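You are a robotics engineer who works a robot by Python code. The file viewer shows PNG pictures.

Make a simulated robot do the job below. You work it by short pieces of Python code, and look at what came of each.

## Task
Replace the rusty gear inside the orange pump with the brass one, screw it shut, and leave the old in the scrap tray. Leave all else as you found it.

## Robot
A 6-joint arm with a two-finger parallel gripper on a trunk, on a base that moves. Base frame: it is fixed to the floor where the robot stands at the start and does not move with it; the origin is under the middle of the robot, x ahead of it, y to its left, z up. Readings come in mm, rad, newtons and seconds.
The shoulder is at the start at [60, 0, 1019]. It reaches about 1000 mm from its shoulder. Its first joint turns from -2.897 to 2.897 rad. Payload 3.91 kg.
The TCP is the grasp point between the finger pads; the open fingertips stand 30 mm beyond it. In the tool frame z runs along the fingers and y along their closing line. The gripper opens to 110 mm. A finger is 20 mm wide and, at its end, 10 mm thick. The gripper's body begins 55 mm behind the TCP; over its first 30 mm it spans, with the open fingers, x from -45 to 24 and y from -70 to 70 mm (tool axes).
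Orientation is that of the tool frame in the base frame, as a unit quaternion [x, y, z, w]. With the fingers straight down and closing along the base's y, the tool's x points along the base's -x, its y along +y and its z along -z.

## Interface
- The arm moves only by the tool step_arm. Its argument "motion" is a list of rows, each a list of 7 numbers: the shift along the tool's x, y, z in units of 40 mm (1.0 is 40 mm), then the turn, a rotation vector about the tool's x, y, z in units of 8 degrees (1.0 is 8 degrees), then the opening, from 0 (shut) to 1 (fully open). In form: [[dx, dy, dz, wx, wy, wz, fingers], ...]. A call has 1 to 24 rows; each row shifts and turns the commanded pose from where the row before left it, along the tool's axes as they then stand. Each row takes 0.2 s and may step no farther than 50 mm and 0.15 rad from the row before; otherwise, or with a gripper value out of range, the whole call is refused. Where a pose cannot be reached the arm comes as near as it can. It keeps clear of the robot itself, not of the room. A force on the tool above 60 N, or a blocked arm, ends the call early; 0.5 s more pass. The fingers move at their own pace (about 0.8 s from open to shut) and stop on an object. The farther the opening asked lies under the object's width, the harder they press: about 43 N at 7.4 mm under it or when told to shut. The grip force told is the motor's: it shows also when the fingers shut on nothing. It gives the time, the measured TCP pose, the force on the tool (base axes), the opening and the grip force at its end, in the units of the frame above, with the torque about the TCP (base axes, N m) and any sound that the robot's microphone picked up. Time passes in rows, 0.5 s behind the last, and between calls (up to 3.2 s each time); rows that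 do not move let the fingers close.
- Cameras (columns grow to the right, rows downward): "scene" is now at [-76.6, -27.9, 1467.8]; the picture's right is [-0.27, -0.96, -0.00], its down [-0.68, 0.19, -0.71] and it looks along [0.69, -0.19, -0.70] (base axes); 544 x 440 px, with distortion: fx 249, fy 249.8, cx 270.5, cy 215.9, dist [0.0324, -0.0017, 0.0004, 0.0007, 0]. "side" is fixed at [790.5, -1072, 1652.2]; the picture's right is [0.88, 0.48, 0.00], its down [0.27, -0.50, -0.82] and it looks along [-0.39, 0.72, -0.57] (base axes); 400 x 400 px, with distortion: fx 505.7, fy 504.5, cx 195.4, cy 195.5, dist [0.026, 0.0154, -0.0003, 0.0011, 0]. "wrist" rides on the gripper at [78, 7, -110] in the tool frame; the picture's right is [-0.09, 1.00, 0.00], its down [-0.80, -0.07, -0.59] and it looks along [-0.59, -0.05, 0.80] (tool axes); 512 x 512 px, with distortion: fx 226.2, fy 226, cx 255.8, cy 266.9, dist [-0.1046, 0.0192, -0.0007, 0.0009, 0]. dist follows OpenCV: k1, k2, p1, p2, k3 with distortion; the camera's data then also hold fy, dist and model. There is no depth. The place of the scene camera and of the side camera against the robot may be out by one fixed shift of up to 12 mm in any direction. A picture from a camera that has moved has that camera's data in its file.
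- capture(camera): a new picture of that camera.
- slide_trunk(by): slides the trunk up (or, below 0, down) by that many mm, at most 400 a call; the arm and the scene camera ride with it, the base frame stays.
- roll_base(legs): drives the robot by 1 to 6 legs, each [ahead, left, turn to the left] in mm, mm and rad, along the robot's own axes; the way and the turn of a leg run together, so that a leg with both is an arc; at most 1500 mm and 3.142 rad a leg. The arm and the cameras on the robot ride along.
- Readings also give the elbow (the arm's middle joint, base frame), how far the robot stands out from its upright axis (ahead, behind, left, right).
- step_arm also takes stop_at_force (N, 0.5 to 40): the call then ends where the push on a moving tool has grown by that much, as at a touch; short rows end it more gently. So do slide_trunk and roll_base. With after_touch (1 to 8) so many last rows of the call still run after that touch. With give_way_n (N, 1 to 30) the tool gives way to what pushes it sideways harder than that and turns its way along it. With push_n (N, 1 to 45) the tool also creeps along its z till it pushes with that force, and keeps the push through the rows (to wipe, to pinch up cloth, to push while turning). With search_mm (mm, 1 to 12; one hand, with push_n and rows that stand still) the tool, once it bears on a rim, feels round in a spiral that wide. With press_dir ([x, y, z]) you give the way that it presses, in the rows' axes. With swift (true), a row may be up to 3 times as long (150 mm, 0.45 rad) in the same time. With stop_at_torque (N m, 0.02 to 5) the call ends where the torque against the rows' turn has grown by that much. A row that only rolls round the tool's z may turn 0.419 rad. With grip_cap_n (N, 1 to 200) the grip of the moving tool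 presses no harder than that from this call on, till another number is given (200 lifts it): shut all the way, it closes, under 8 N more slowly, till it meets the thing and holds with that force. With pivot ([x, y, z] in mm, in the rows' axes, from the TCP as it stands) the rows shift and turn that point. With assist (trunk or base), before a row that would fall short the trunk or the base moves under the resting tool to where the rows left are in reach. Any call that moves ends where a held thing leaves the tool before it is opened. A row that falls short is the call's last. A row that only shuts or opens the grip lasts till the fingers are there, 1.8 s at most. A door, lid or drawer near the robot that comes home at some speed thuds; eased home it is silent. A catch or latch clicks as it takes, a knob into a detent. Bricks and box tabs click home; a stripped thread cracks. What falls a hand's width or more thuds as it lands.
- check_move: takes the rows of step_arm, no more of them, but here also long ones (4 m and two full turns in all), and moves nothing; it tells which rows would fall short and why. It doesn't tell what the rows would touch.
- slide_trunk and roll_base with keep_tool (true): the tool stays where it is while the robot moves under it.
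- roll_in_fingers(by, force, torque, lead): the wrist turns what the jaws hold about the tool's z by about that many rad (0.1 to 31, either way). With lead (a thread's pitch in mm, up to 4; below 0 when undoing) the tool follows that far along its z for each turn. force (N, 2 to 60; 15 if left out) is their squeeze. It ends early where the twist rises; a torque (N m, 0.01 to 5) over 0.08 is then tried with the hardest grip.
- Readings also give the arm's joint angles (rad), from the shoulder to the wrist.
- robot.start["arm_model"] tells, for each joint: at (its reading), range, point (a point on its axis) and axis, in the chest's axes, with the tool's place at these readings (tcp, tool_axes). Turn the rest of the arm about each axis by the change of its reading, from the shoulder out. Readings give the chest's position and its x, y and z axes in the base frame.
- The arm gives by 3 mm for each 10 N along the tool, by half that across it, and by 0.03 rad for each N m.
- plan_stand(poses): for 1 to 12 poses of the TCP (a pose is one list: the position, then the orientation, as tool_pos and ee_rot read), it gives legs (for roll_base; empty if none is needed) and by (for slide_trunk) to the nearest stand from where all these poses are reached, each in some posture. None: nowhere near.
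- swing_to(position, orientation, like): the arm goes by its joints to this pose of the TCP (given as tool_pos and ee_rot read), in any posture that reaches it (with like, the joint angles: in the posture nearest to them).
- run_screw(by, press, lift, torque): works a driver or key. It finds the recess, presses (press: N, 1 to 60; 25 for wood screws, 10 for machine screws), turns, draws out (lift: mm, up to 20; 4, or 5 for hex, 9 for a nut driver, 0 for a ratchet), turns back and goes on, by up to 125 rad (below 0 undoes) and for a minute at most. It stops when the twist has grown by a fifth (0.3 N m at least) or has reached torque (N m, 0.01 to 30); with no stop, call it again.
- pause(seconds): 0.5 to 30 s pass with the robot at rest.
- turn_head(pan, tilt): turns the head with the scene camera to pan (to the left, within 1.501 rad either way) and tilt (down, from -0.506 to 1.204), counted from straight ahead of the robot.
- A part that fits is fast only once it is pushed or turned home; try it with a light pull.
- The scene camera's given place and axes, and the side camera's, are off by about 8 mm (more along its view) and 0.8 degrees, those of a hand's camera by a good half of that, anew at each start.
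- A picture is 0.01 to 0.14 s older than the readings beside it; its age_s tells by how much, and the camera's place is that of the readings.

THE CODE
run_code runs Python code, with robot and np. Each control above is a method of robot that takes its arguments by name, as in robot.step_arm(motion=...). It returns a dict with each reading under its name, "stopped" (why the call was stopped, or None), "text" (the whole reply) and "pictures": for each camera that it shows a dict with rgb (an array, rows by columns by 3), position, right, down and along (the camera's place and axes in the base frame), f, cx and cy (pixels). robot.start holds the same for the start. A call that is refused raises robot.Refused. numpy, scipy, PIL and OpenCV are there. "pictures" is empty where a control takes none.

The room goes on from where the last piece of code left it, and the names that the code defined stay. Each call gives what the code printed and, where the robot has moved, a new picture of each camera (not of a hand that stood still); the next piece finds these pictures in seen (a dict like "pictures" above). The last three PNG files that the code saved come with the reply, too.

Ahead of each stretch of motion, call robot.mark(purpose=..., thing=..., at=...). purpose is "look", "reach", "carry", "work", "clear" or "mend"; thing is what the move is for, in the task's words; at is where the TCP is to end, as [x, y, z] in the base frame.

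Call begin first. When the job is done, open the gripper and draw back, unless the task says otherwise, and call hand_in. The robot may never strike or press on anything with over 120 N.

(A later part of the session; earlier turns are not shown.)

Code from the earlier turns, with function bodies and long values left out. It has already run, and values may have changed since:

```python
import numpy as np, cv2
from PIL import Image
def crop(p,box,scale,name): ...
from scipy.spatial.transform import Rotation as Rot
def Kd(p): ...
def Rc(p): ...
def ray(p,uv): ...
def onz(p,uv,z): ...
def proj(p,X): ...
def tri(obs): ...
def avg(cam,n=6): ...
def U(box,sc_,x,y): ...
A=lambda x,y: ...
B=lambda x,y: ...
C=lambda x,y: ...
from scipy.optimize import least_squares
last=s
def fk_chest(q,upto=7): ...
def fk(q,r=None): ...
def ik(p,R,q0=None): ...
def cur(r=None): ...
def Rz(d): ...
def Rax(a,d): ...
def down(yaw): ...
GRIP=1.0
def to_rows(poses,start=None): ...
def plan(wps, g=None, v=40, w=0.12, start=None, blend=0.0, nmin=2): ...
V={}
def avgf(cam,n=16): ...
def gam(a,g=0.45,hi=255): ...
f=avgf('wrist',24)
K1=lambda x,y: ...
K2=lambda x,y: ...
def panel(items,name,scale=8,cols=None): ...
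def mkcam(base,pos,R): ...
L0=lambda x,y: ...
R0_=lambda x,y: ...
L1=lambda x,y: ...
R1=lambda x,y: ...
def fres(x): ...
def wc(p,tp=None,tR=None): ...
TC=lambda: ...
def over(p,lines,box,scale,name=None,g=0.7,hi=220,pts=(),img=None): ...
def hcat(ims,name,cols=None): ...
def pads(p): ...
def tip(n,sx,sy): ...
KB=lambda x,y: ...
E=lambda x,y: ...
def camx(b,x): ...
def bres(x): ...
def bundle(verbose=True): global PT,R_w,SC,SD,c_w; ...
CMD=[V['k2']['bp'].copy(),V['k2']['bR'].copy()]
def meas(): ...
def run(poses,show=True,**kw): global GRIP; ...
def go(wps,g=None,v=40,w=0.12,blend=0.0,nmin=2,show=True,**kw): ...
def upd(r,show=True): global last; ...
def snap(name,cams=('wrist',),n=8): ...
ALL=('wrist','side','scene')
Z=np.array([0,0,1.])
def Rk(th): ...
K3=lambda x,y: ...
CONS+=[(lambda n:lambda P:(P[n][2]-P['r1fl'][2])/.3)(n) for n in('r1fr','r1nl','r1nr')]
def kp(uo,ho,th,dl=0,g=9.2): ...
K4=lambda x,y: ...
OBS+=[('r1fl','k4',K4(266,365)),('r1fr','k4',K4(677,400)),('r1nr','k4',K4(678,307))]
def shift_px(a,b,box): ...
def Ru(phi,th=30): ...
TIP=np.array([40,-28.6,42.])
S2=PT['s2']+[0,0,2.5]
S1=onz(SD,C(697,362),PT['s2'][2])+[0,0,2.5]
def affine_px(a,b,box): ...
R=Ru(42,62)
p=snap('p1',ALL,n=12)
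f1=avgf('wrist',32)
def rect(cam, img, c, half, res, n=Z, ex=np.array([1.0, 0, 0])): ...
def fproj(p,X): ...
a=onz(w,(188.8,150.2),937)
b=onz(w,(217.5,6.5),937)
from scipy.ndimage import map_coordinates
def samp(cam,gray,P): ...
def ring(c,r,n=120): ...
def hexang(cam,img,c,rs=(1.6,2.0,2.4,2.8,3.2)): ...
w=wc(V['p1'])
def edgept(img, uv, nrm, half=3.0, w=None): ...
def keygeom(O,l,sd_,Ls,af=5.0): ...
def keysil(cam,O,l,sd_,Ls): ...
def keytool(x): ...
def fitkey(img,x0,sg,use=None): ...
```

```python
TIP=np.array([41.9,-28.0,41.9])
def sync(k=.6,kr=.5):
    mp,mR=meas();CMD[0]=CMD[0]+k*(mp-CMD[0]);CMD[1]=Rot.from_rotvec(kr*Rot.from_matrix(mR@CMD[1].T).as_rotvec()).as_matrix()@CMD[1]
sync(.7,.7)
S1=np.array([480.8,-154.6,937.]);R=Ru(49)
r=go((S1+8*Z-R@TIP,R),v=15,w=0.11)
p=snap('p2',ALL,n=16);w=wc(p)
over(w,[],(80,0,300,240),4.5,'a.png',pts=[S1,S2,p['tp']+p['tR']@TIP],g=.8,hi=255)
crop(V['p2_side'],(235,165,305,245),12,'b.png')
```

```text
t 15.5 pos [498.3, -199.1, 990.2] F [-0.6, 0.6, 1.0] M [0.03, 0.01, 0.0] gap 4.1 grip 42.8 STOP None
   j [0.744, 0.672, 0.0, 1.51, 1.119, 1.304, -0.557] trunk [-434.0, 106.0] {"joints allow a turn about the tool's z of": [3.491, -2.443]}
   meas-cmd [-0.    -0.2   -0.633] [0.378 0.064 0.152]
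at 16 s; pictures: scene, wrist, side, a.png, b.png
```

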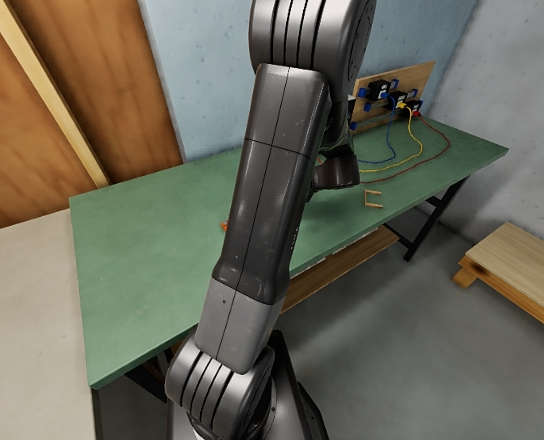

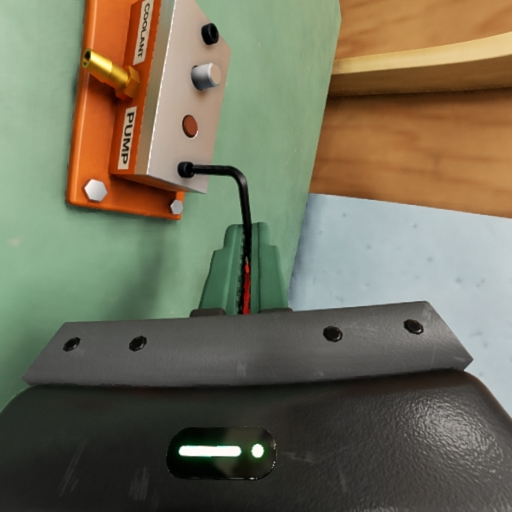

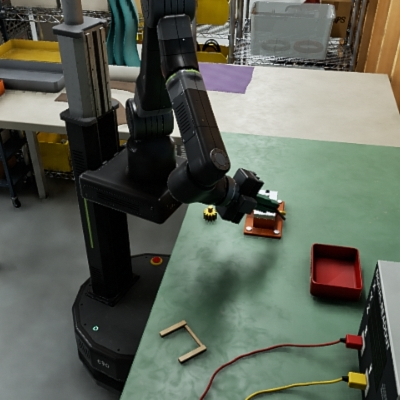

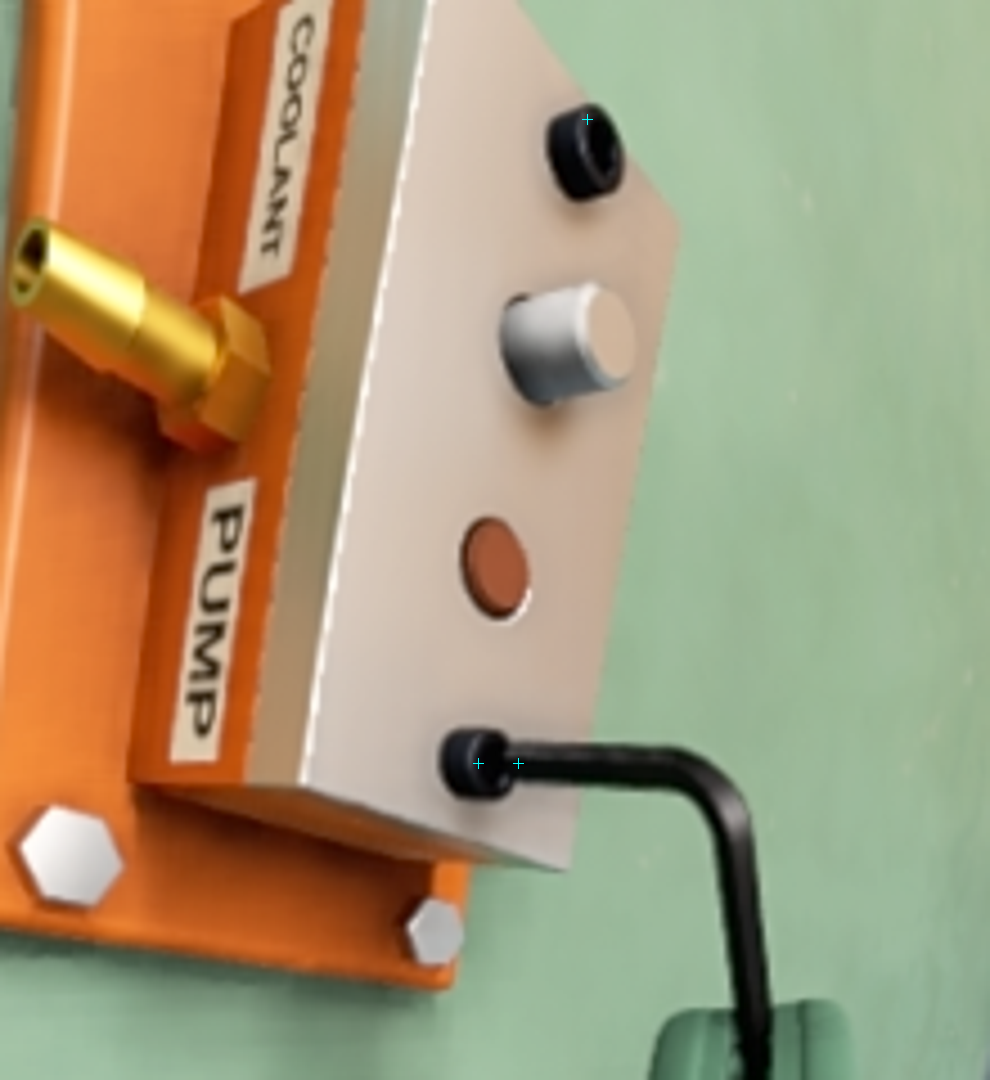

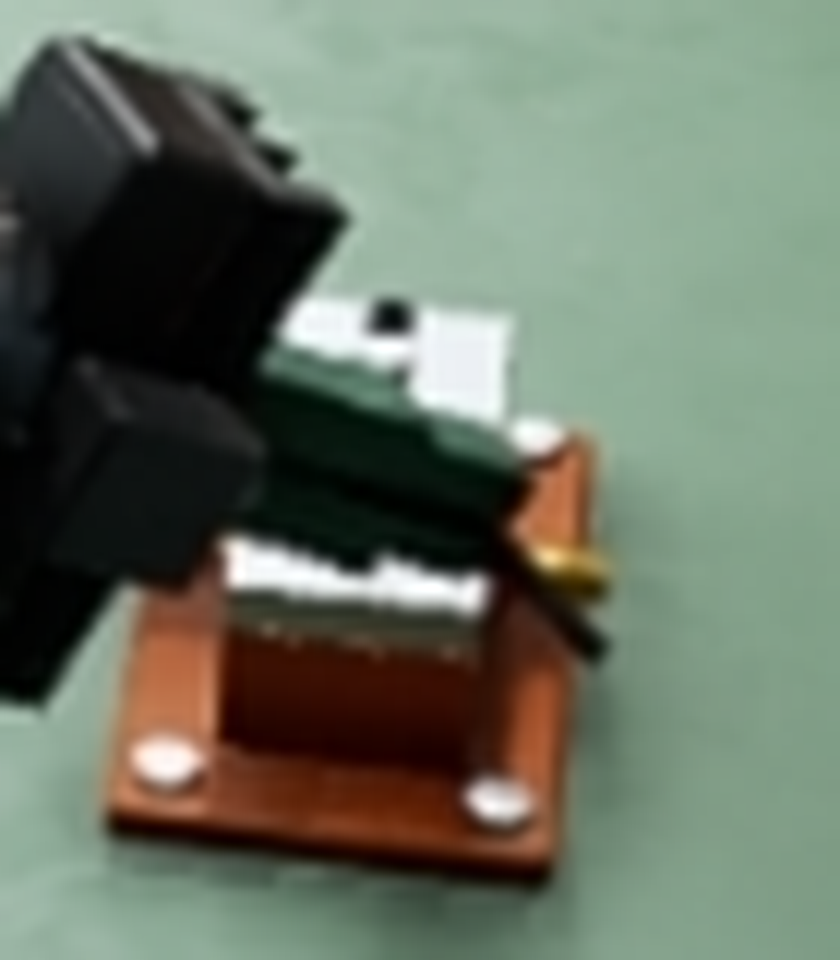

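```python
Pb=lambda x,y:U((100,0),5.5,x,y);P2=lambda x,y:U((80,0),4.5,x,y)
for n,a_,b_ in [('hole',Pb(520,601),P2(496,568)),('shaft',Pb(614,299),P2(609,336)),('boltFL',Pb(176,905),P2(72,856)),('boltFR',Pb(593,995),P2(436,931)),('covFL',Pb(266,859),P2(303,785)),('covBR',Pb(844,90),P2(681,216))]:
    OBS+=[(n,'p1',a_),(n,'p2',b_)]
OBS+=[('boltFL','side',C(540,533)),('boltFR','side',C(816,566)),('covFL','side',C(588,389)),('covFR','side',C(803,410)),('covFR','p2',P2(568,869))]
CONS+=[lambda P:(P['boltFL'][2]-P['boltFR'][2])/.2,lambda P:(P['boltFL'][2]-P['boltBR'][2])/.2,lambda P:(P['boltFL'][2]-P['boltBL'][2])/.2]+[(lambda n:lambda P:(P[n][2]-P['hole'][2])/.3)(n) for n in('covFL','covFR','covBR')]
bundle()
```

```text
cw [ 70.894  10.115 -97.212] [-0.004 -0.009 -0.     0.716  9.665] [0.368 0.271 0.528 0.002 0.003 0.002] cost 41.0728883685944 120
side [  8.579 -11.926  -0.272   0.002   0.001  -0.004] scene [ 19.385 -17.58  -25.151  -0.002   0.005   0.013]
boltBL [416.919 -63.062 895.178] [1.688 1.83  1.48 ]
boltBR [480.959 -43.709 895.18 ] [1.762 1.893 1.481]
boltFL [ 456.962 -184.735  895.181] [0.705 0.599 1.468]
boltFR [ 519.198 -165.215  895.198] [1.003 0.671 1.467]
covBL [429.282 -73.729 932.237] [1.762 1.884 1.281]
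covBR [476.927 -58.292 932.249] [0.848 1.252 1.247]
covFL [ 460.977 -170.828  932.338] [0.695 0.593 1.23 ]
covFR [ 507.69  -155.697  932.223] [1.02  0.71  1.245]
hole [ 473.387 -128.578  932.295] [0.751 0.758 1.224]
label [ 490.952 -535.561  893.67 ] [0.585 0.537 0.822]
long [ 532.092 -558.214  891.225] [0.745 0.648 0.82 ]
r1fl [ 439.59  -555.722  888.556] [0.502 0.583 0.807]
r1fr [ 466.183 -506.952  888.536] [0.511 0.479 0.859]
r1nl [ 431.504 -550.968  888.531] [0.522 0.595 0.856]
r1nr [ 457.949 -502.391  888.427] [0.499 0.475 0.863]
r2fr [ 527.153 -540.701  888.691] [0.73  0.607 0.847]
s2 [456.273 -74.334 936.93 ] [1.672 1.916 2.127]
shaft [464.773 -99.697 944.95 ] [0.75  0.964 1.239]
short [ 435.794 -542.918  891.19 ] [0.502 0.533 0.786]
tcorner [146.897 255.793 876.914] [2.05  3.391 4.339]
k1 [ 0.564  0.199  0.221  0.    -0.001  0.   ]
k2 [-0.862  0.376 -0.157  0.     0.    -0.   ]
k3 [ 0.733 -0.088  0.089 -0.    -0.    -0.   ]
k4 [-0.64  -0.829  0.027  0.     0.     0.   ]
p1 [0.312 0.38  0.504 0.001 0.    0.001]
p2 [-0.394 -0.277 -0.643 -0.001 -0.    -0.001]
start [ 0.166  0.206 -0.026  0.    -0.    -0.   ]
big covBR p2 [0.286 3.686]
at 16 s; pictures: none, as the robot has not moved
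```

```python
PM=dict(cx=469,cy=-114.5,cz=932.5,yaw=17.3,W=25,L=51,T=8,ys=41.5,yg=15,rh=5,hh=6,rs=6,hs=12,ro=6.4,bx=33,by=63,bz=-37,px=43,py=73,pz=-42,bias=-.3)
def PF(m=None):
    m=m or PM;return np.array([m['cx'],m['cy'],m['cz']]),Rz(m['yaw'])
def pw(v,m=None): o,R=PF(m);return o+np.asarray(v,float)@R.T
def f_line(cam,a,b,ts):
    a,b=np.array(a),np.array(b);P=a+np.outer(ts,b-a);uv=fproj(cam,P);t=fproj(cam,P+(b-a)*.01)-uv;t/=np.linalg.norm(t,axis=1)[:,None];return uv,np.c_[-t[:,1],t[:,0]]
def f_hull(cam,P,n=16,bias=0):
    uv=fproj(cam,P);t=np.arange(n)*2*np.pi/n;N=np.c_[np.cos(t),np.sin(t)];return uv[np.argmax(uv@N.T,0)]+bias*N,N
def cyl(c,r,h): return np.r_[ring(c,r,48)[0],ring(c+(h-.5)*Z,r,48)[0],ring(c+h*Z,r-.5,48)[0]]
def feats(cam,m,which):
    W,L=m['W'],m['L'];out={};q=lambda *v:pw(v,m)
    for k in which:
        if k=='eL': out[k]=f_line(cam,q(-W,-L,0),q(-W,L,0),np.linspace(.04,.96,16))
        if k=='eR': out[k]=f_line(cam,q(W,-L,0),q(W,L,0),np.linspace(.04,.96,16))
        if k=='eF': out[k]=f_line(cam,q(-W,-L,0),q(W,-L,0),np.linspace(.08,.92,10))
        if k=='eB': out[k]=f_line(cam,q(-W,L,0),q(W,L,0),np.linspace(.08,.92,10))
        if k=='s1': out[k]=f_hull(cam,cyl(q(0,-m['ys'],0),m['rh'],m['hh']),16,m['bias'])
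        if k=='s2': out[k]=f_hull(cam,cyl(q(0,m['ys'],0),m['rh'],m['hh']),16,m['bias'])
        if k=='hole': out[k]=f_hull(cam,ring(q(0,-m['yg'],0),m['ro'],72)[0],16,m['bias'])
    return out
def ppts(m):
    q=lambda *v:pw(v,m)
    return dict(boltFL=q(-m['bx'],-m['by'],m['bz']),boltFR=q(m['bx'],-m['by'],m['bz']),boltBL=q(-m['bx'],m['by'],m['bz']),boltBR=q(m['bx'],m['by'],m['bz']),shaft=q(0,m['yg'],m['hs']),hole=q(0,-m['yg'],0))
def keymask(uv): return ~(((uv[:,0]>189)&(uv[:,0]<255)&(uv[:,1]>161)&(uv[:,1]<178))|((uv[:,0]>232)&(uv[:,0]<256)&(uv[:,1]>165))|((uv[:,0]>195)&(uv[:,0]<295)&(uv[:,1]>219)))
FULL=['eL','eR','eF','eB','s1','s2','hole']
PV={'p1':(FULL,keymask),'p2':(FULL,keymask)}
def fitpump(views,free=(),sp=.8,sr=.002,halfs=(5,3,2),quiet=False):
    free=list(free);n0=len(free);x=np.r_[[PM[k] for k in free],np.zeros(6*len(views))]
    for i,v in enumerate(views):
        if 'bp' in V[v]: x[n0+6*i:n0+6*i+6]=np.r_[V[v]['bp']-V[v]['tp'],Rot.from_matrix(V[v]['bR']@V[v]['tR'].T).as_rotvec()]
    mu=np.r_[x[:n0],np.zeros(6*len(views))];sg=np.r_[[.3 if k=='bias' else 5 for k in free],([sp]*3+[sr]*3)*len(views)]
    def un(x):
        m=dict(PM);m.update(zip(free,x[:n0]));ps={}
        for i,v in enumerate(views):
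            e=x[n0+6*i:n0+6*i+6];ps[v]=(V[v]['tp']+e[:3],Rot.from_rotvec(e[3:]).as_matrix()@V[v]['tR'])
        return m,ps
    for half in halfs:
        m,ps=un(x);ob={}
        for v in views:
            for k,(uv,N) in feats(wc(V[v],*ps[v]),m,PV[v][0]).items():
                ok=PV[v][1](uv)&(uv[:,1]>3)&(uv[:,1]<300)&(uv[:,0]>3)&(uv[:,0]<508)
                e=[edgept(V[v]['rgb'],u,n,half) if o_ else (u,0) for u,n,o_ in zip(uv,N,ok)]
                ob[v,k]=(np.array([a for a,_ in e]),np.array([min(1,g/25)*(g>7) for _,g in e]))
        def rf(x,det=False):
            m,ps=un(x);r={};pp=ppts(m)
            for v in views:
                cam=wc(V[v],*ps[v])
                for k,(uv,N) in feats(cam,m,PV[v][0]).items(): r[v,k]=((ob[v,k][0]-uv)*N).sum(1)*ob[v,k][1]
                for n,vv,uv in OBS:
                    if vv==v and n in pp: r[v,'pt'+n]=(fproj(cam,pp[n])-uv)*1.5
            return r if det else np.concatenate(list(r.values()))
        o=least_squares(lambda x:np.r_[rf(x)/.3,(x-mu)/sg],x,x_scale=sg,loss='soft_l1',f_scale=1.5);x=o.x
    m,ps=un(x);PM.update({k:float(m[k]) for k in free})
    if not quiet:
        print({k:round(PM[k],2) for k in free});print({k:round(float(np.sqrt(np.mean(v**2))),2) for k,v in rf(x,True).items()})
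    for i,v in enumerate(views):
        V[v]['bp'],V[v]['bR']=ps[v];print(v,'pose corr',x[n0+6*i:n0+6*i+3],np.degrees(x[n0+6*i+3:n0+6*i+6]))
def pumplines():
    m=PM;W,L=m['W'],m['L'];c=[(-W,-L,0),(W,-L,0),(W,L,0),(-W,L,0),(-W,-L,0)]
    ls=[pw(np.linspace(c[i],c[i+1],12)) for i in range(4)]
    for sy in(1,-1): ls+=[ring(pw([0,sy*m['ys'],m['hh']]),m['rh'],40)[0],ring(pw([0,sy*m['yg'],0]),m['ro'],40)[0]]
    return ls+[ring(pw([0,m['yg'],m['hs']]),m['rs'],40)[0]]
FREE=['cx','cy','cz','yaw','W','L','ys','yg','rh','hh','hs','ro','bx','by','bz','bias']
fitpump(['p1','p2'],FREE)
bw=lambda n:wc(V[n],V[n]['bp'],V[n]['bR'])
hcat([over(bw(n),pumplines(),(130,0,270,200),5,g=.8,hi=255) for n in('p1','p2')],'a.png')
p=V['p2'];print('tip - s1',p['bp']+p['bR']@TIP-pw([0,-PM['ys'],PM['hh']]))
```

```text
{'cx': 468.68, 'cy': -115.09, 'cz': 933.42, 'yaw': 17.44, 'W': 24.55, 'L': 50.94, 'ys': 41.31, 'yg': 14.69, 'rh': 4.75, 'hh': 6.36, 'hs': 13.37, 'ro': 6.61, 'bx': 32.33, 'by': 62.8, 'bz': -36.74, 'bias': -0.32}
{('p1', 'eL'): 0.11, ('p1', 'eR'): 0.12, ('p1', 'eF'): 0.06, ('p1', 'eB'): 0.01, ('p1', 's1'): 0.11, ('p1', 's2'): 0.17, ('p1', 'hole'): 0.15, ('p1', 'pthole'): 0.57, ('p1', 'ptshaft'): 1.11, ('p1', 'ptboltFL'): 0.1, ('p1', 'ptboltFR'): 0.51, ('p2', 'eL'): 0.14, ('p2', 'eR'): 0.07, ('p2', 'eF'): 0.22, ('p2', 'eB'): 0.42, ('p2', 's1'): 0.1, ('p2', 's2'): 0.15, ('p2', 'hole'): 0.19, ('p2', 'pthole'): 0.34, ('p2', 'ptshaft'): 0.15, ('p2', 'ptboltFL'): 0.08, ('p2', 'ptboltFR'): 0.37}
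p1 pose corr [ 0.068 -0.06   0.099] [0.185 0.003 0.066]
p2 pose corr [-0.06   0.075 -0.123] [-0.129  0.116 -0.066]
tip - s1 [-0.532 -0.058  4.71 ]
at 16 s; pictures: a.png
```

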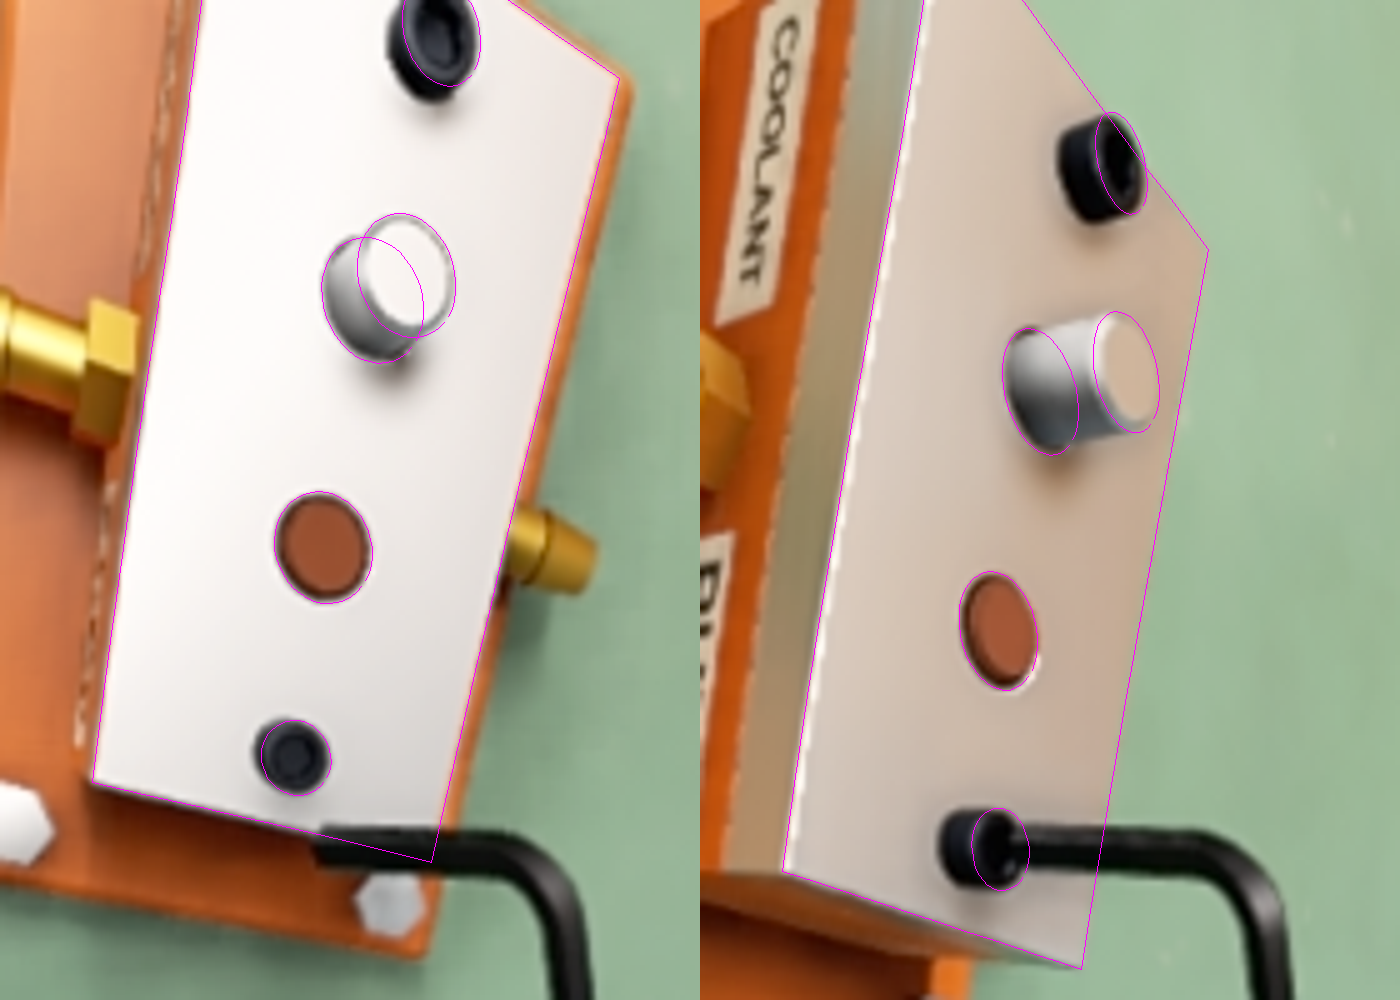

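```python
xk=fitkey(V['p2']['rgb'],[42,0,25.5,0,0,0,32.6,0],[2,.3,.7,1,1,1,.3,.3])
xk=fitkey(V['k6']['rgb'],[42,0,25.5,0,0,0,32.6,0],[2,.3,.7,1,1,1,.3,.3]);O,l,sd_=keytool(xk);TIP=O+xk[6]*sd_
PM['ys']=41.85
fitpump(['p1','p2'],[k for k in FREE if k!='ys'])
p=V['p2'];S1=pw([0,-PM['ys'],PM['hh']]);print('tip - s1',p['bp']+p['bR']@TIP-S1)
CMD[:]=[p['bp'].copy(),p['bR'].copy()]
R=Ru(49)
robot.mark(purpose='work',thing='hex key into the near screw',at=list(S1-3*Z-R@TIP))
r=go([(S1+2*Z-R@TIP,R),(S1-4*Z-R@TIP,R)],v=1.3,stop_at_force=3)
p=snap('p3',ALL,n=12);PV['p3']=(FULL,keymask);fitpump(['p3'],sp=1.5)
print('tip - s1',p['bp']+p['bR']@TIP-S1)
xk2=fitkey(p['rgb'],xk,[2,.5,1,2,2,2,.01,.3])
hcat([over(bw(n),[],(160,130,260,210),7,g=.6,hi=200) for n in('p2','p3')],'a.png')
```

```text
key [41.836  0.254 25.638 -0.211  0.373  0.085 32.6   -0.296] tip [ 41.984 -27.918  42.042] rms 0.1
key [41.779  0.129 25.627 -0.188  0.238 -0.003 32.592 -0.363] tip [ 41.845 -28.043  42.016] rms 0.12
{'cx': 469.35, 'cy': -114.15, 'cz': 931.63, 'yaw': 17.44, 'W': 24.87, 'L': 51.6, 'yg': 14.88, 'rh': 4.83, 'hh': 6.42, 'hs': 13.54, 'ro': 6.7, 'bx': 32.74, 'by': 63.61, 'bz': -37.21, 'bias': -0.34}
{('p1', 'eL'): 0.11, ('p1', 'eR'): 0.12, ('p1', 'eF'): 0.06, ('p1', 'eB'): 0.01, ('p1', 's1'): 0.11, ('p1', 's2'): 0.17, ('p1', 'hole'): 0.15, ('p1', 'pthole'): 0.57, ('p1', 'ptshaft'): 1.08, ('p1', 'ptboltFL'): 0.12, ('p1', 'ptboltFR'): 0.49, ('p2', 'eL'): 0.14, ('p2', 'eR'): 0.07, ('p2', 'eF'): 0.22, ('p2', 'eB'): 0.42, ('p2', 's1'): 0.1, ('p2', 's2'): 0.15, ('p2', 'hole'): 0.19, ('p2', 'pthole'): 0.34, ('p2', 'ptshaft'): 0.15, ('p2', 'ptboltFL'): 0.09, ('p2', 'ptboltFR'): 0.36}
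p1 pose corr [0.352 0.218 0.502] [0.217 0.004 0.065]
p2 pose corr [-0.372 -0.243 -0.446] [-0.131  0.124 -0.064]
tip - s1 [-1.581 -0.776  6.016]
t 17.6 pos [498.1, -198.4, 983.1] F [-0.1, 0.7, -0.4] M [0.0, 0.04, 0.01] gap 4.1 grip 43.0 STOP stopped in row 8: the force on the tool changed by as much as was asked; the commanded pose now lies on the row's line, as far along as the tool got
   j [0.74, 0.681, 0.0, 1.515, 1.122, 1.29, -0.576] trunk [-434.0, 106.0] {"joints allow a turn about the tool's z of": [3.491, -2.443], 'stopped in row 8': "the force on the tool changed by as much as was asked; the commanded pose now lies on the row's line, as far along as the tool got"}
   meas [ 497.84  -198.74   982.716]
{}
{('p3', 'eL'): 0.17, ('p3', 'eR'): 0.04, ('p3', 'eF'): 0.23, ('p3', 'eB'): 0.48, ('p3', 's1'): 0.13, ('p3', 's2'): 0.1, ('p3', 'hole'): 0.24}
p3 pose corr [0.751 0.299 0.222] [ 0.034  0.371 -0.02 ]
tip - s1 [-0.296 -0.312 -0.647]
key [41.851  0.289 25.568  0.961  0.73   0.119 32.592 -0.253] tip [ 42.115 -28.205  41.387] rms 0.53
at 18 s; pictures: scene, wrist, side, a.png
```

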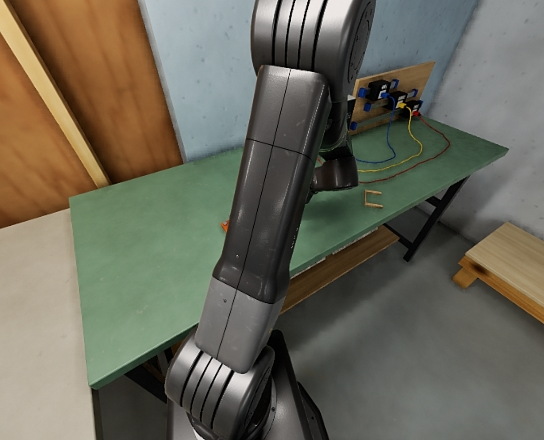

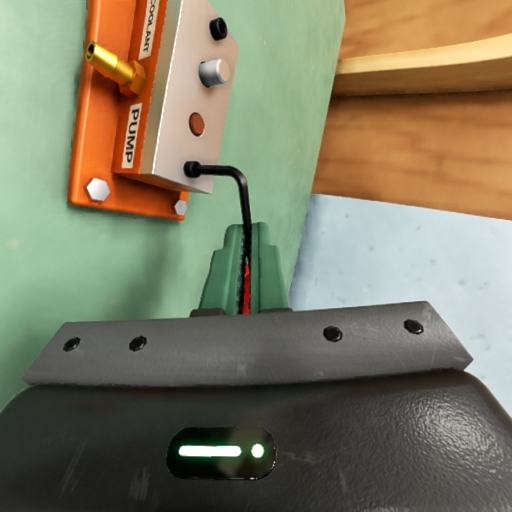

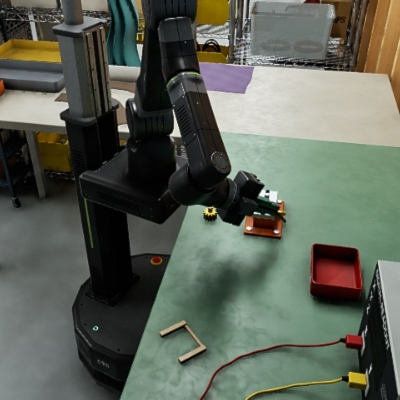

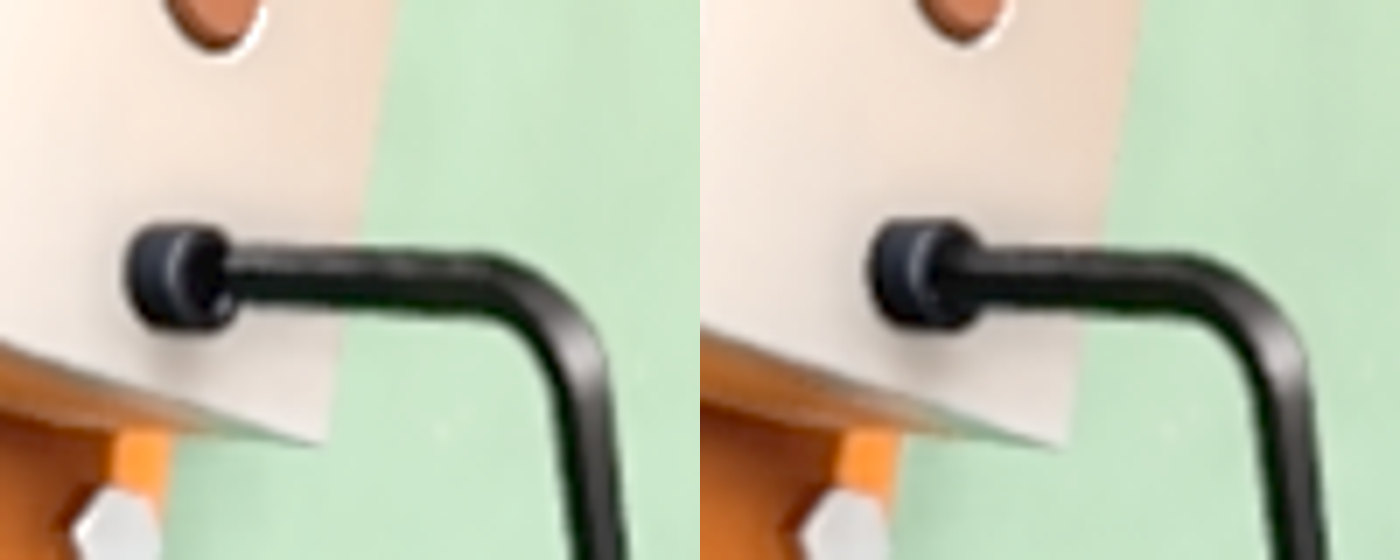

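```python
PM['ys']=42.0
fitpump(['p1','p2','p3'],[k for k in FREE if k!='ys'],quiet=True);print(PM)
S1=pw([0,-42,6]);S2=pw([0,42,6]);SDIR=np.array([0,-np.cos(np.pi/6),.5])
def look(n,S,img=True,which=FULL,setcmd=False):
    p=snap(n,('wrist',),n=10);PV[n]=(which,keymask);fitpump([n],sp=1.5,quiet=True)
    z=p['bR'][:,2];print('tip - S',p['bp']+p['bR']@TIP-S,'phi',np.degrees(np.arctan2(z[1],z[0])).round(1),'axis',p['bR']@SDIR)
    if setcmd: CMD[:]=[p['bp'].copy(),p['bR'].copy()]
    if img: over(bw(n),[np.array([O+30*l,O,TIP])@p['bR'].T+p['bp']],(150,120,280,240),7,'a.png',g=.6,hi=200)
    return p
p=V['p3'];print('tip - s1',p['bp']+p['bR']@TIP-S1)
CMD[:]=[p['bp'].copy(),p['bR'].copy()];R=CMD[1]
r=run([(S1+.2*Z-R@TIP,R,0.0)]*6,push_n=5,press_dir=list(SDIR))
p=look('p4',S1)
```

```text
p1 pose corr [0.245 0.287 0.638] [ 0.185 -0.034  0.083]
p2 pose corr [-0.684 -0.424 -0.649] [-0.146  0.062 -0.056]
p3 pose corr [0.368 0.116 0.026] [ 0.027  0.23  -0.022]
{'cx': 469.4137466619274, 'cy': -113.93521439990613, 'cz': 930.9047999480096, 'yaw': 17.478630102215362, 'W': 25.02395875782528, 'L': 51.79147623285597, 'T': 8, 'ys': 42.0, 'yg': 14.938997347319782, 'rh': 4.8262469010949545, 'hh': 6.444580625350938, 'rs': 6, 'hs': 13.58846539731747, 'ro': 6.737323422029051, 'bx': 32.899845916482114, 'by': 63.88693208781592, 'bz': -37.349019192013664, 'px': 43, 'py': 73, 'pz': -42, 'bias': -0.3267072240736349}
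tip - s1 [-0.708 -0.578  0.261]
t 19.0 pos [497.5, -198.6, 980.0] F [-1.4, 0.9, 5.5] M [0.27, 0.15, 0.01] gap 4.1 grip 43.0 STOP None
   j [0.74, 0.691, 0.0, 1.511, 1.124, 1.292, -0.576] trunk [-434.0, 106.0] {'mean force': [-2.0, 1.12, 2.01], "joints allow a turn about the tool's z of": [3.491, -2.269]}
   meas [ 498.193 -198.23   979.959]
p4 pose corr [ 0.357 -0.536  0.259] [0.006 0.201 0.078]
tip - S [-0.526 -0.467 -1.957] phi 49.2 axis [-0.  0. -1.]
at 19 s; pictures: scene, wrist, side, a.png
```

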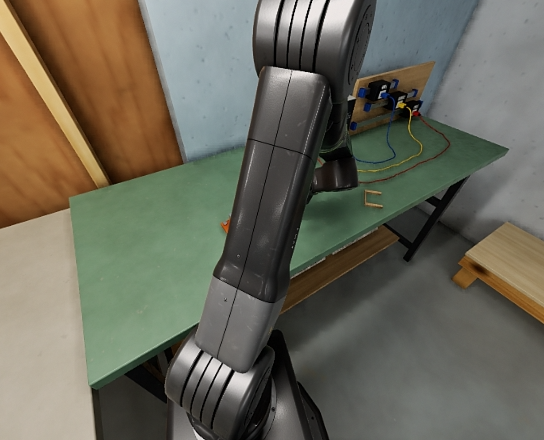

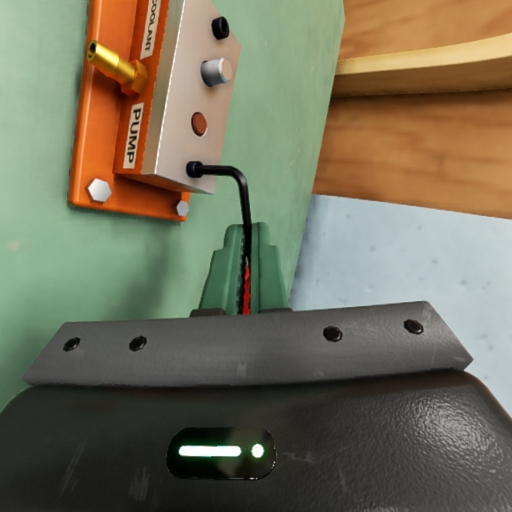

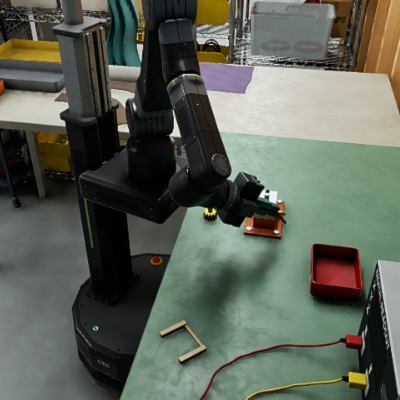

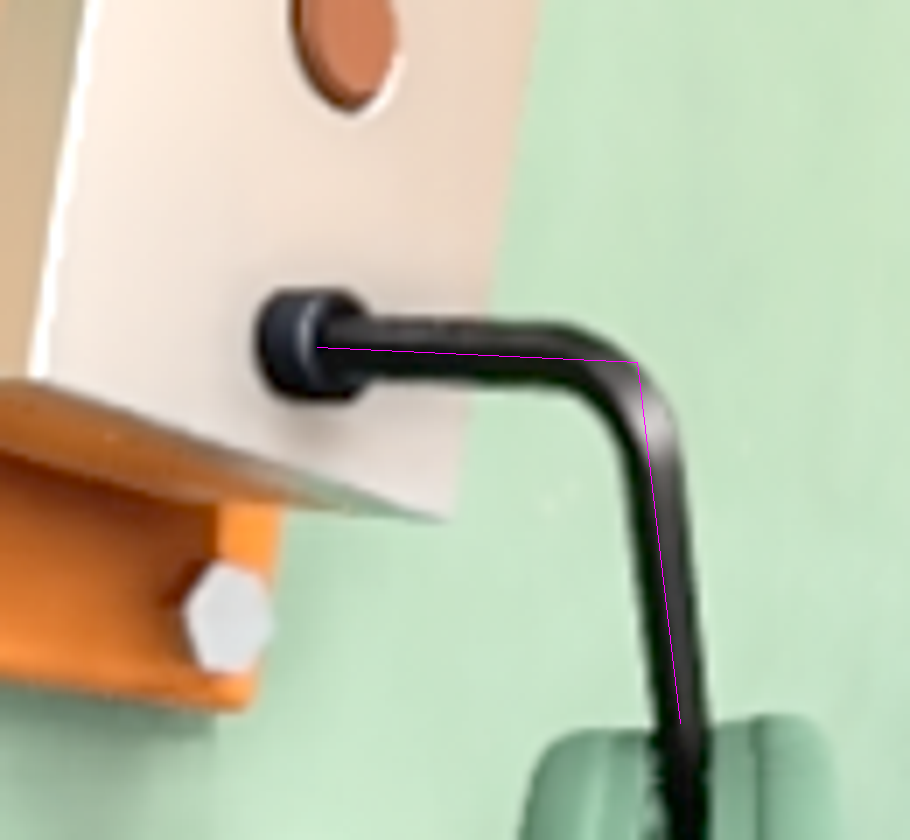

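```python
def still(n,g=None): return [(CMD[0].copy(),CMD[1].copy(),GRIP if g is None else g)]*n
r=run(still(5),push_n=8,press_dir=list(SDIR))
p=look('p5',S1,setcmd=True)
xk2=fitkey(p['rgb'],xk,[2,.5,1,2,2,2,.01,.3])
```

```text
t 20.2 pos [497.5, -199.0, 979.6] F [-0.7, 1.6, 7.7] M [0.41, 0.17, 0.0] gap 4.1 grip 42.3 STOP None
   j [0.742, 0.695, 0.0, 1.51, 1.126, 1.297, -0.576] trunk [-434.0, 106.0] {'mean force': [-1.37, 1.68, 6.78], "joints allow a turn about the tool's z of": [3.491, -2.269]}
   meas [ 498.433 -199.037  979.848]
p5 pose corr [ 0.31   0.028 -0.255] [-0.001  0.183  0.091]
tip - S [-0.334 -0.411 -2.287] phi 49.3 axis [-0.     0.007 -1.   ]
key [41.821  0.551 25.652  1.02   0.263  0.465 32.592 -0.25 ] tip [ 42.124 -27.959  41.442] rms 0.5
at 20 s; pictures: scene, wrist, side, a.png
```

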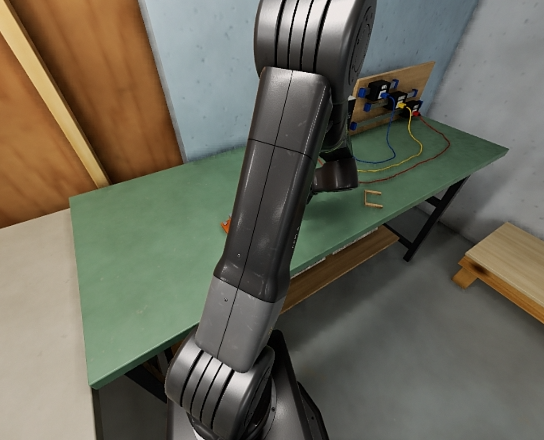

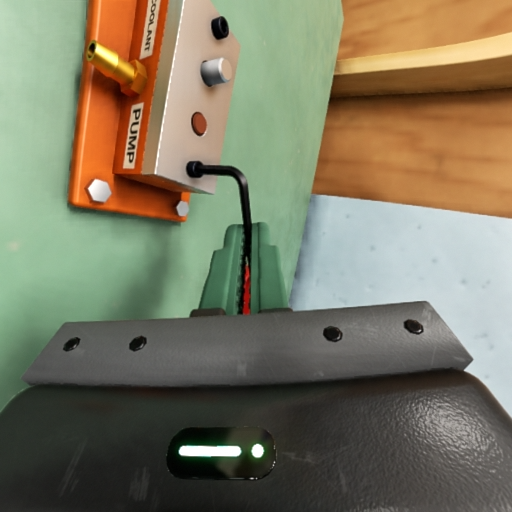

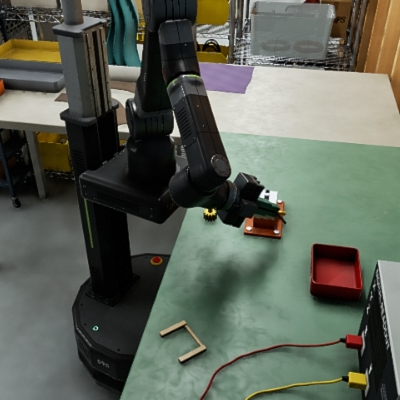

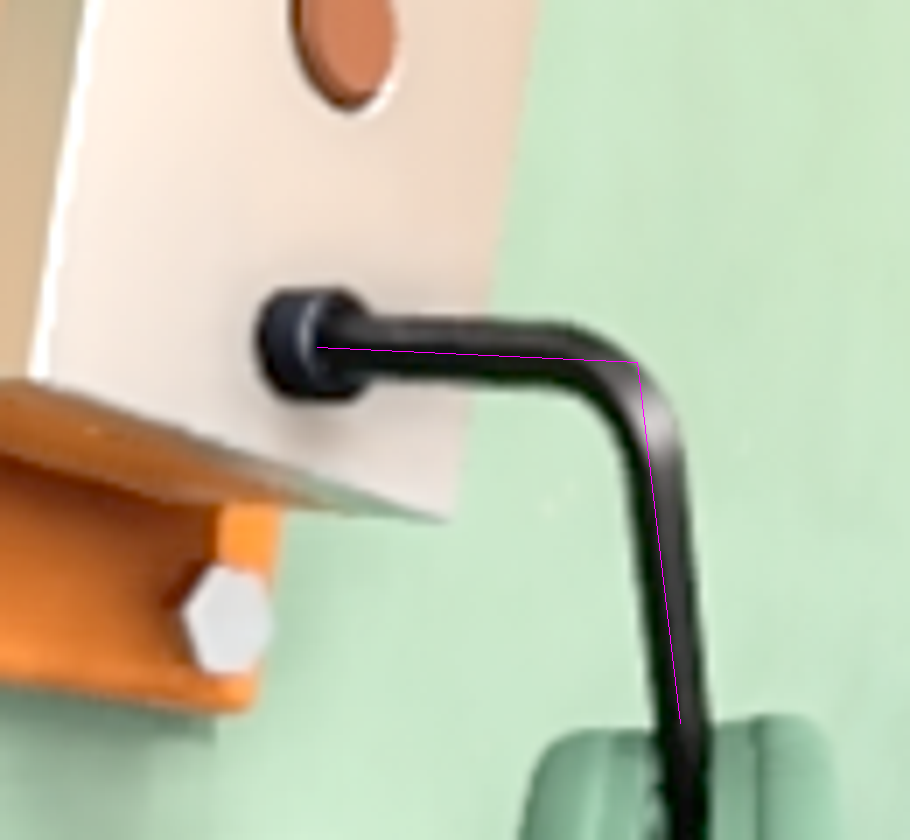

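```python
def wrench(r=None):
    r=r or last;p_,R_=cur(r);F=np.array(r['contact_force']);M=np.array(r['moment'])-np.cross(R_@TIP/1000,F)
    h=R_[:,2]*[1,1,0];h/=np.linalg.norm(h)
    print('   F fwd/x/up',np.round([F@h,F@R_[:,0],F[2]],1),'M at tip fwd/x/z',np.round([M@h,M@R_[:,0],M[2]],2))
def crank(deg,step=3,dz=0,tail=0,shift=(0,0,0),**kw):
    n=int(np.ceil(abs(deg)/step));c=CMD[0]+CMD[1]@TIP;ps=[]
    for i in range(1,n+1):
        R=Rz(deg*i/n)@CMD[1];ps.append((c+(dz*Z+np.array(shift))*i/n-R@TIP,R,GRIP))
    r=run(ps+[ps[-1]]*tail,**kw);wrench();return r
TIP=np.array([42.0,-28.05,41.8])
robot.mark(purpose='work',thing='loosen the near screw',at=list(S1-2*Z-Ru(100)@TIP))
r=crank(12,step=2)
p=look('p6',S1)
xk2=fitkey(p['rgb'],xk,[2,.5,1,3,3,2,.01,.3])
```

```text
t 21.7 pos [506.6, -195.6, 979.1] F [-0.2, 1.9, 9.1] M [0.41, 0.21, 0.01] gap 4.1 grip 43.0 STOP None
   j [0.705, 0.756, 0.0, 1.396, 1.035, 1.443, -0.59] trunk [-434.0, 106.0] {"joints allow a turn about the tool's z of": [3.491, -2.269]}
   meas-cmd [-0.891 -1.15  -0.908] [ 0.295  0.188 -0.463]
   F fwd/x/up [1.6 1.2 9.1] M at tip fwd/x/z [-0.05  0.02  0.05]
p6 pose corr [0.786 0.411 0.118] [ 0.03   0.081 -0.182]
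tip - S [-0.437 -0.647 -2.625] phi 60.9 axis [-0.006  0.012 -1.   ]
key [41.741  0.506 25.824 -0.327  0.4    0.413 32.592 -0.245] tip [ 42.059 -27.624  42.28 ] rms 0.5
at 22 s; pictures: scene, wrist, side, a.png
```

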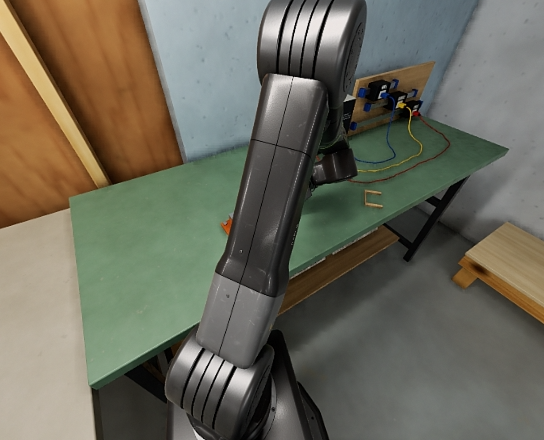

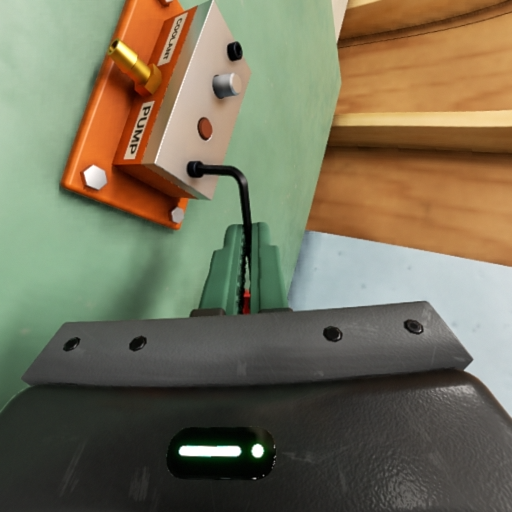

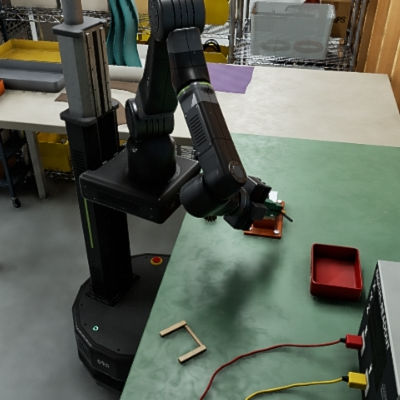

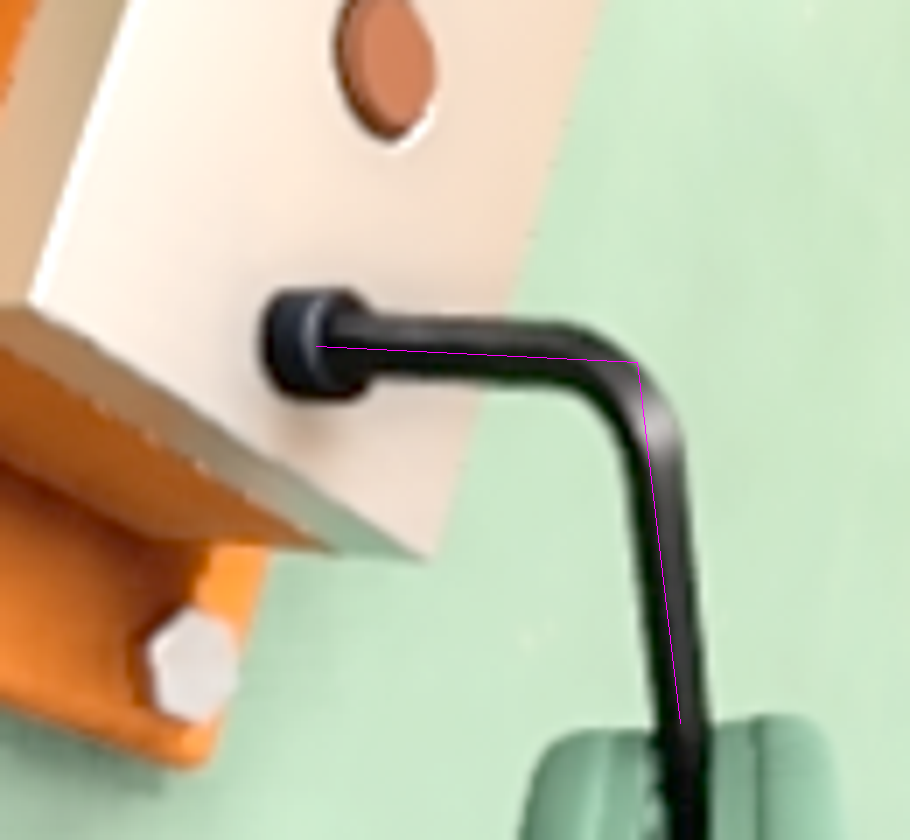

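```python
r=crank(30,step=2.5,dz=.3,stop_at_torque=0.25)
p=look('p7',S1)
xk2=fitkey(p['rgb'],xk,[2,.5,1,3,3,2,.01,.3])
```

```text
t 24.4 pos [524.1, -176.6, 979.4] F [-1.3, 1.8, 7.8] M [0.26, 0.4, 0.0] gap 4.5 grip 42.8 STOP None
   j [0.574, 0.894, 0.0, 1.134, 0.831, 1.787, -0.689] trunk [-434.0, 106.0] {"joints allow a turn about the tool's z of": [3.665, -2.269]}
   meas-cmd [-0.412 -0.189 -0.605] [-0.03   0.296 -0.555]
   F fwd/x/up [1.8 1.4 7.8] M at tip fwd/x/z [ 0.01 -0.01  0.05]
p7 pose corr [ 0.604 -1.828  0.155] [-0.049 -0.043 -0.541]
tip - S [-0.162 -1.719 -2.177] phi 90.4 axis [-0.009  0.004 -1.   ]
key [41.69   0.587 25.978 -0.754  0.28   0.603 32.592 -0.23 ] tip [ 42.066 -27.419  42.643] rms 0.61
at 24 s; pictures: scene, wrist, side, a.png
```

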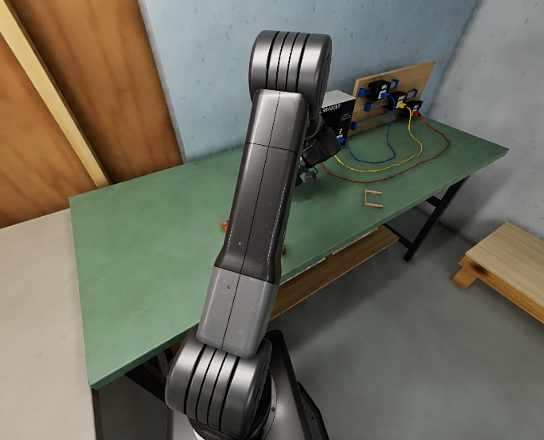

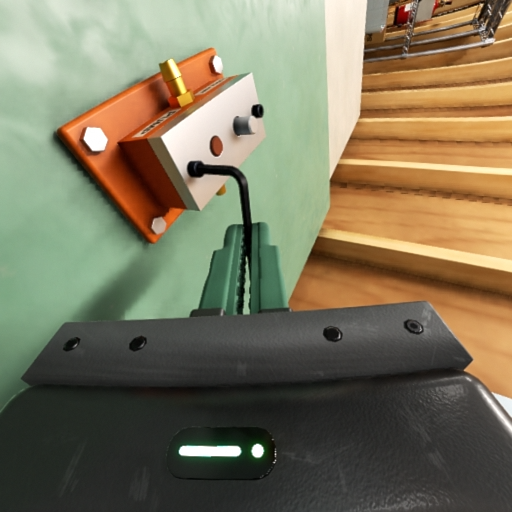

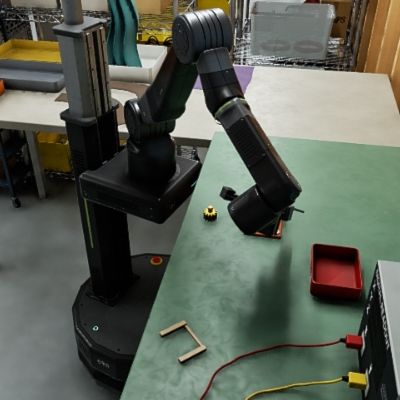

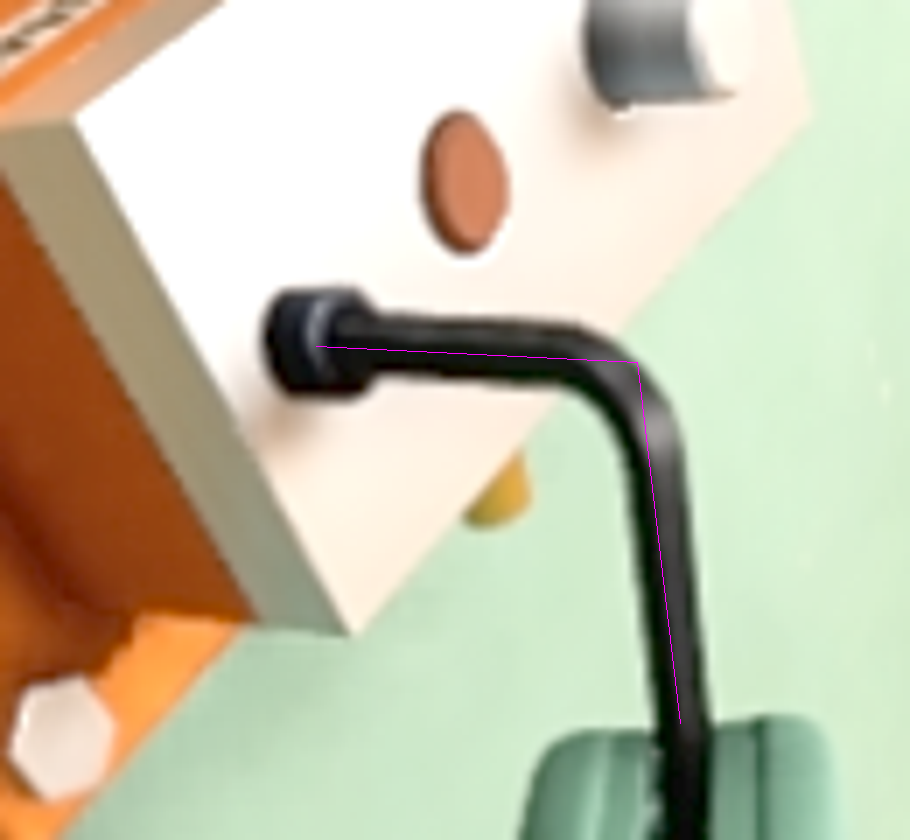

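```python
V['p7']['f32']=avgf('wrist',24)
ims=[]
for n in('p1','p2','p3','p5','p6','p7'):
    im=V[n].get('f32',V[n]['rgb']);print(n);hexang(bw(n),im,S2+.3*Z,(2.4,2.8,3.2))
    ims.append(Image.fromarray(gam(rect(bw(n),im,S2+.3*Z,7,25),.7,90)))
hcat(ims,'a.png',3)
```

```text
p1
 r 2.4 mean 18.6 h6 0.66 bright at 30.6 h1 (3.6-9.8j)
 r 2.8 mean 20.8 h6 0.4 bright at 29.1 h1 (3.5-5.7j)
 r 3.2 mean 31.1 h6 0.53 bright at 37.4 h1 (3.4-5.7j)
p2
 r 2.4 mean 7.7 h6 0.88 bright at 43.8 h1 (5.6+2j)
 r 2.8 mean 11.3 h6 0.56 bright at 38.8 h1 (6.3+1j)
 r 3.2 mean 18.0 h6 0.4 bright at 29.9 h1 (4.3+2j)
p3
 r 2.4 mean 8.7 h6 0.91 bright at 39.4 h1 (5.9+1.8j)
 r 2.8 mean 14.3 h6 0.51 bright at 45.4 h1 (6.9+1.3j)
 r 3.2 mean 21.4 h6 0.79 bright at 59.8 h1 (5+2.8j)
p5
 r 2.4 mean 9.1 h6 1.1 bright at 43.7 h1 (6+1.9j)
 r 2.8 mean 14.6 h6 1.06 bright at 44.2 h1 (6.7+1.9j)
 r 3.2 mean 21.7 h6 0.5 bright at 45.2 h1 (4.7+4.1j)
p6
 r 2.4 mean 10.4 h6 0.89 bright at 45.9 h1 (6.8+3.1j)
 r 2.8 mean 17.2 h6 0.73 bright at 50.7 h1 (7.2+3.7j)
 r 3.2 mean 25.9 h6 0.76 bright at 7.2 h1 (5+6.4j)
p7
 r 2.4 mean 18.3 h6 0.05 bright at 49.3 h1 (2.7+6j)
 r 2.8 mean 29.1 h6 0.24 bright at 5.0 h1 (2.1+7.7j)
 r 3.2 mean 42.2 h6 0.64 bright at 15.5 h1 (0.8+9.4j)
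at 24 s; pictures: a.png
```

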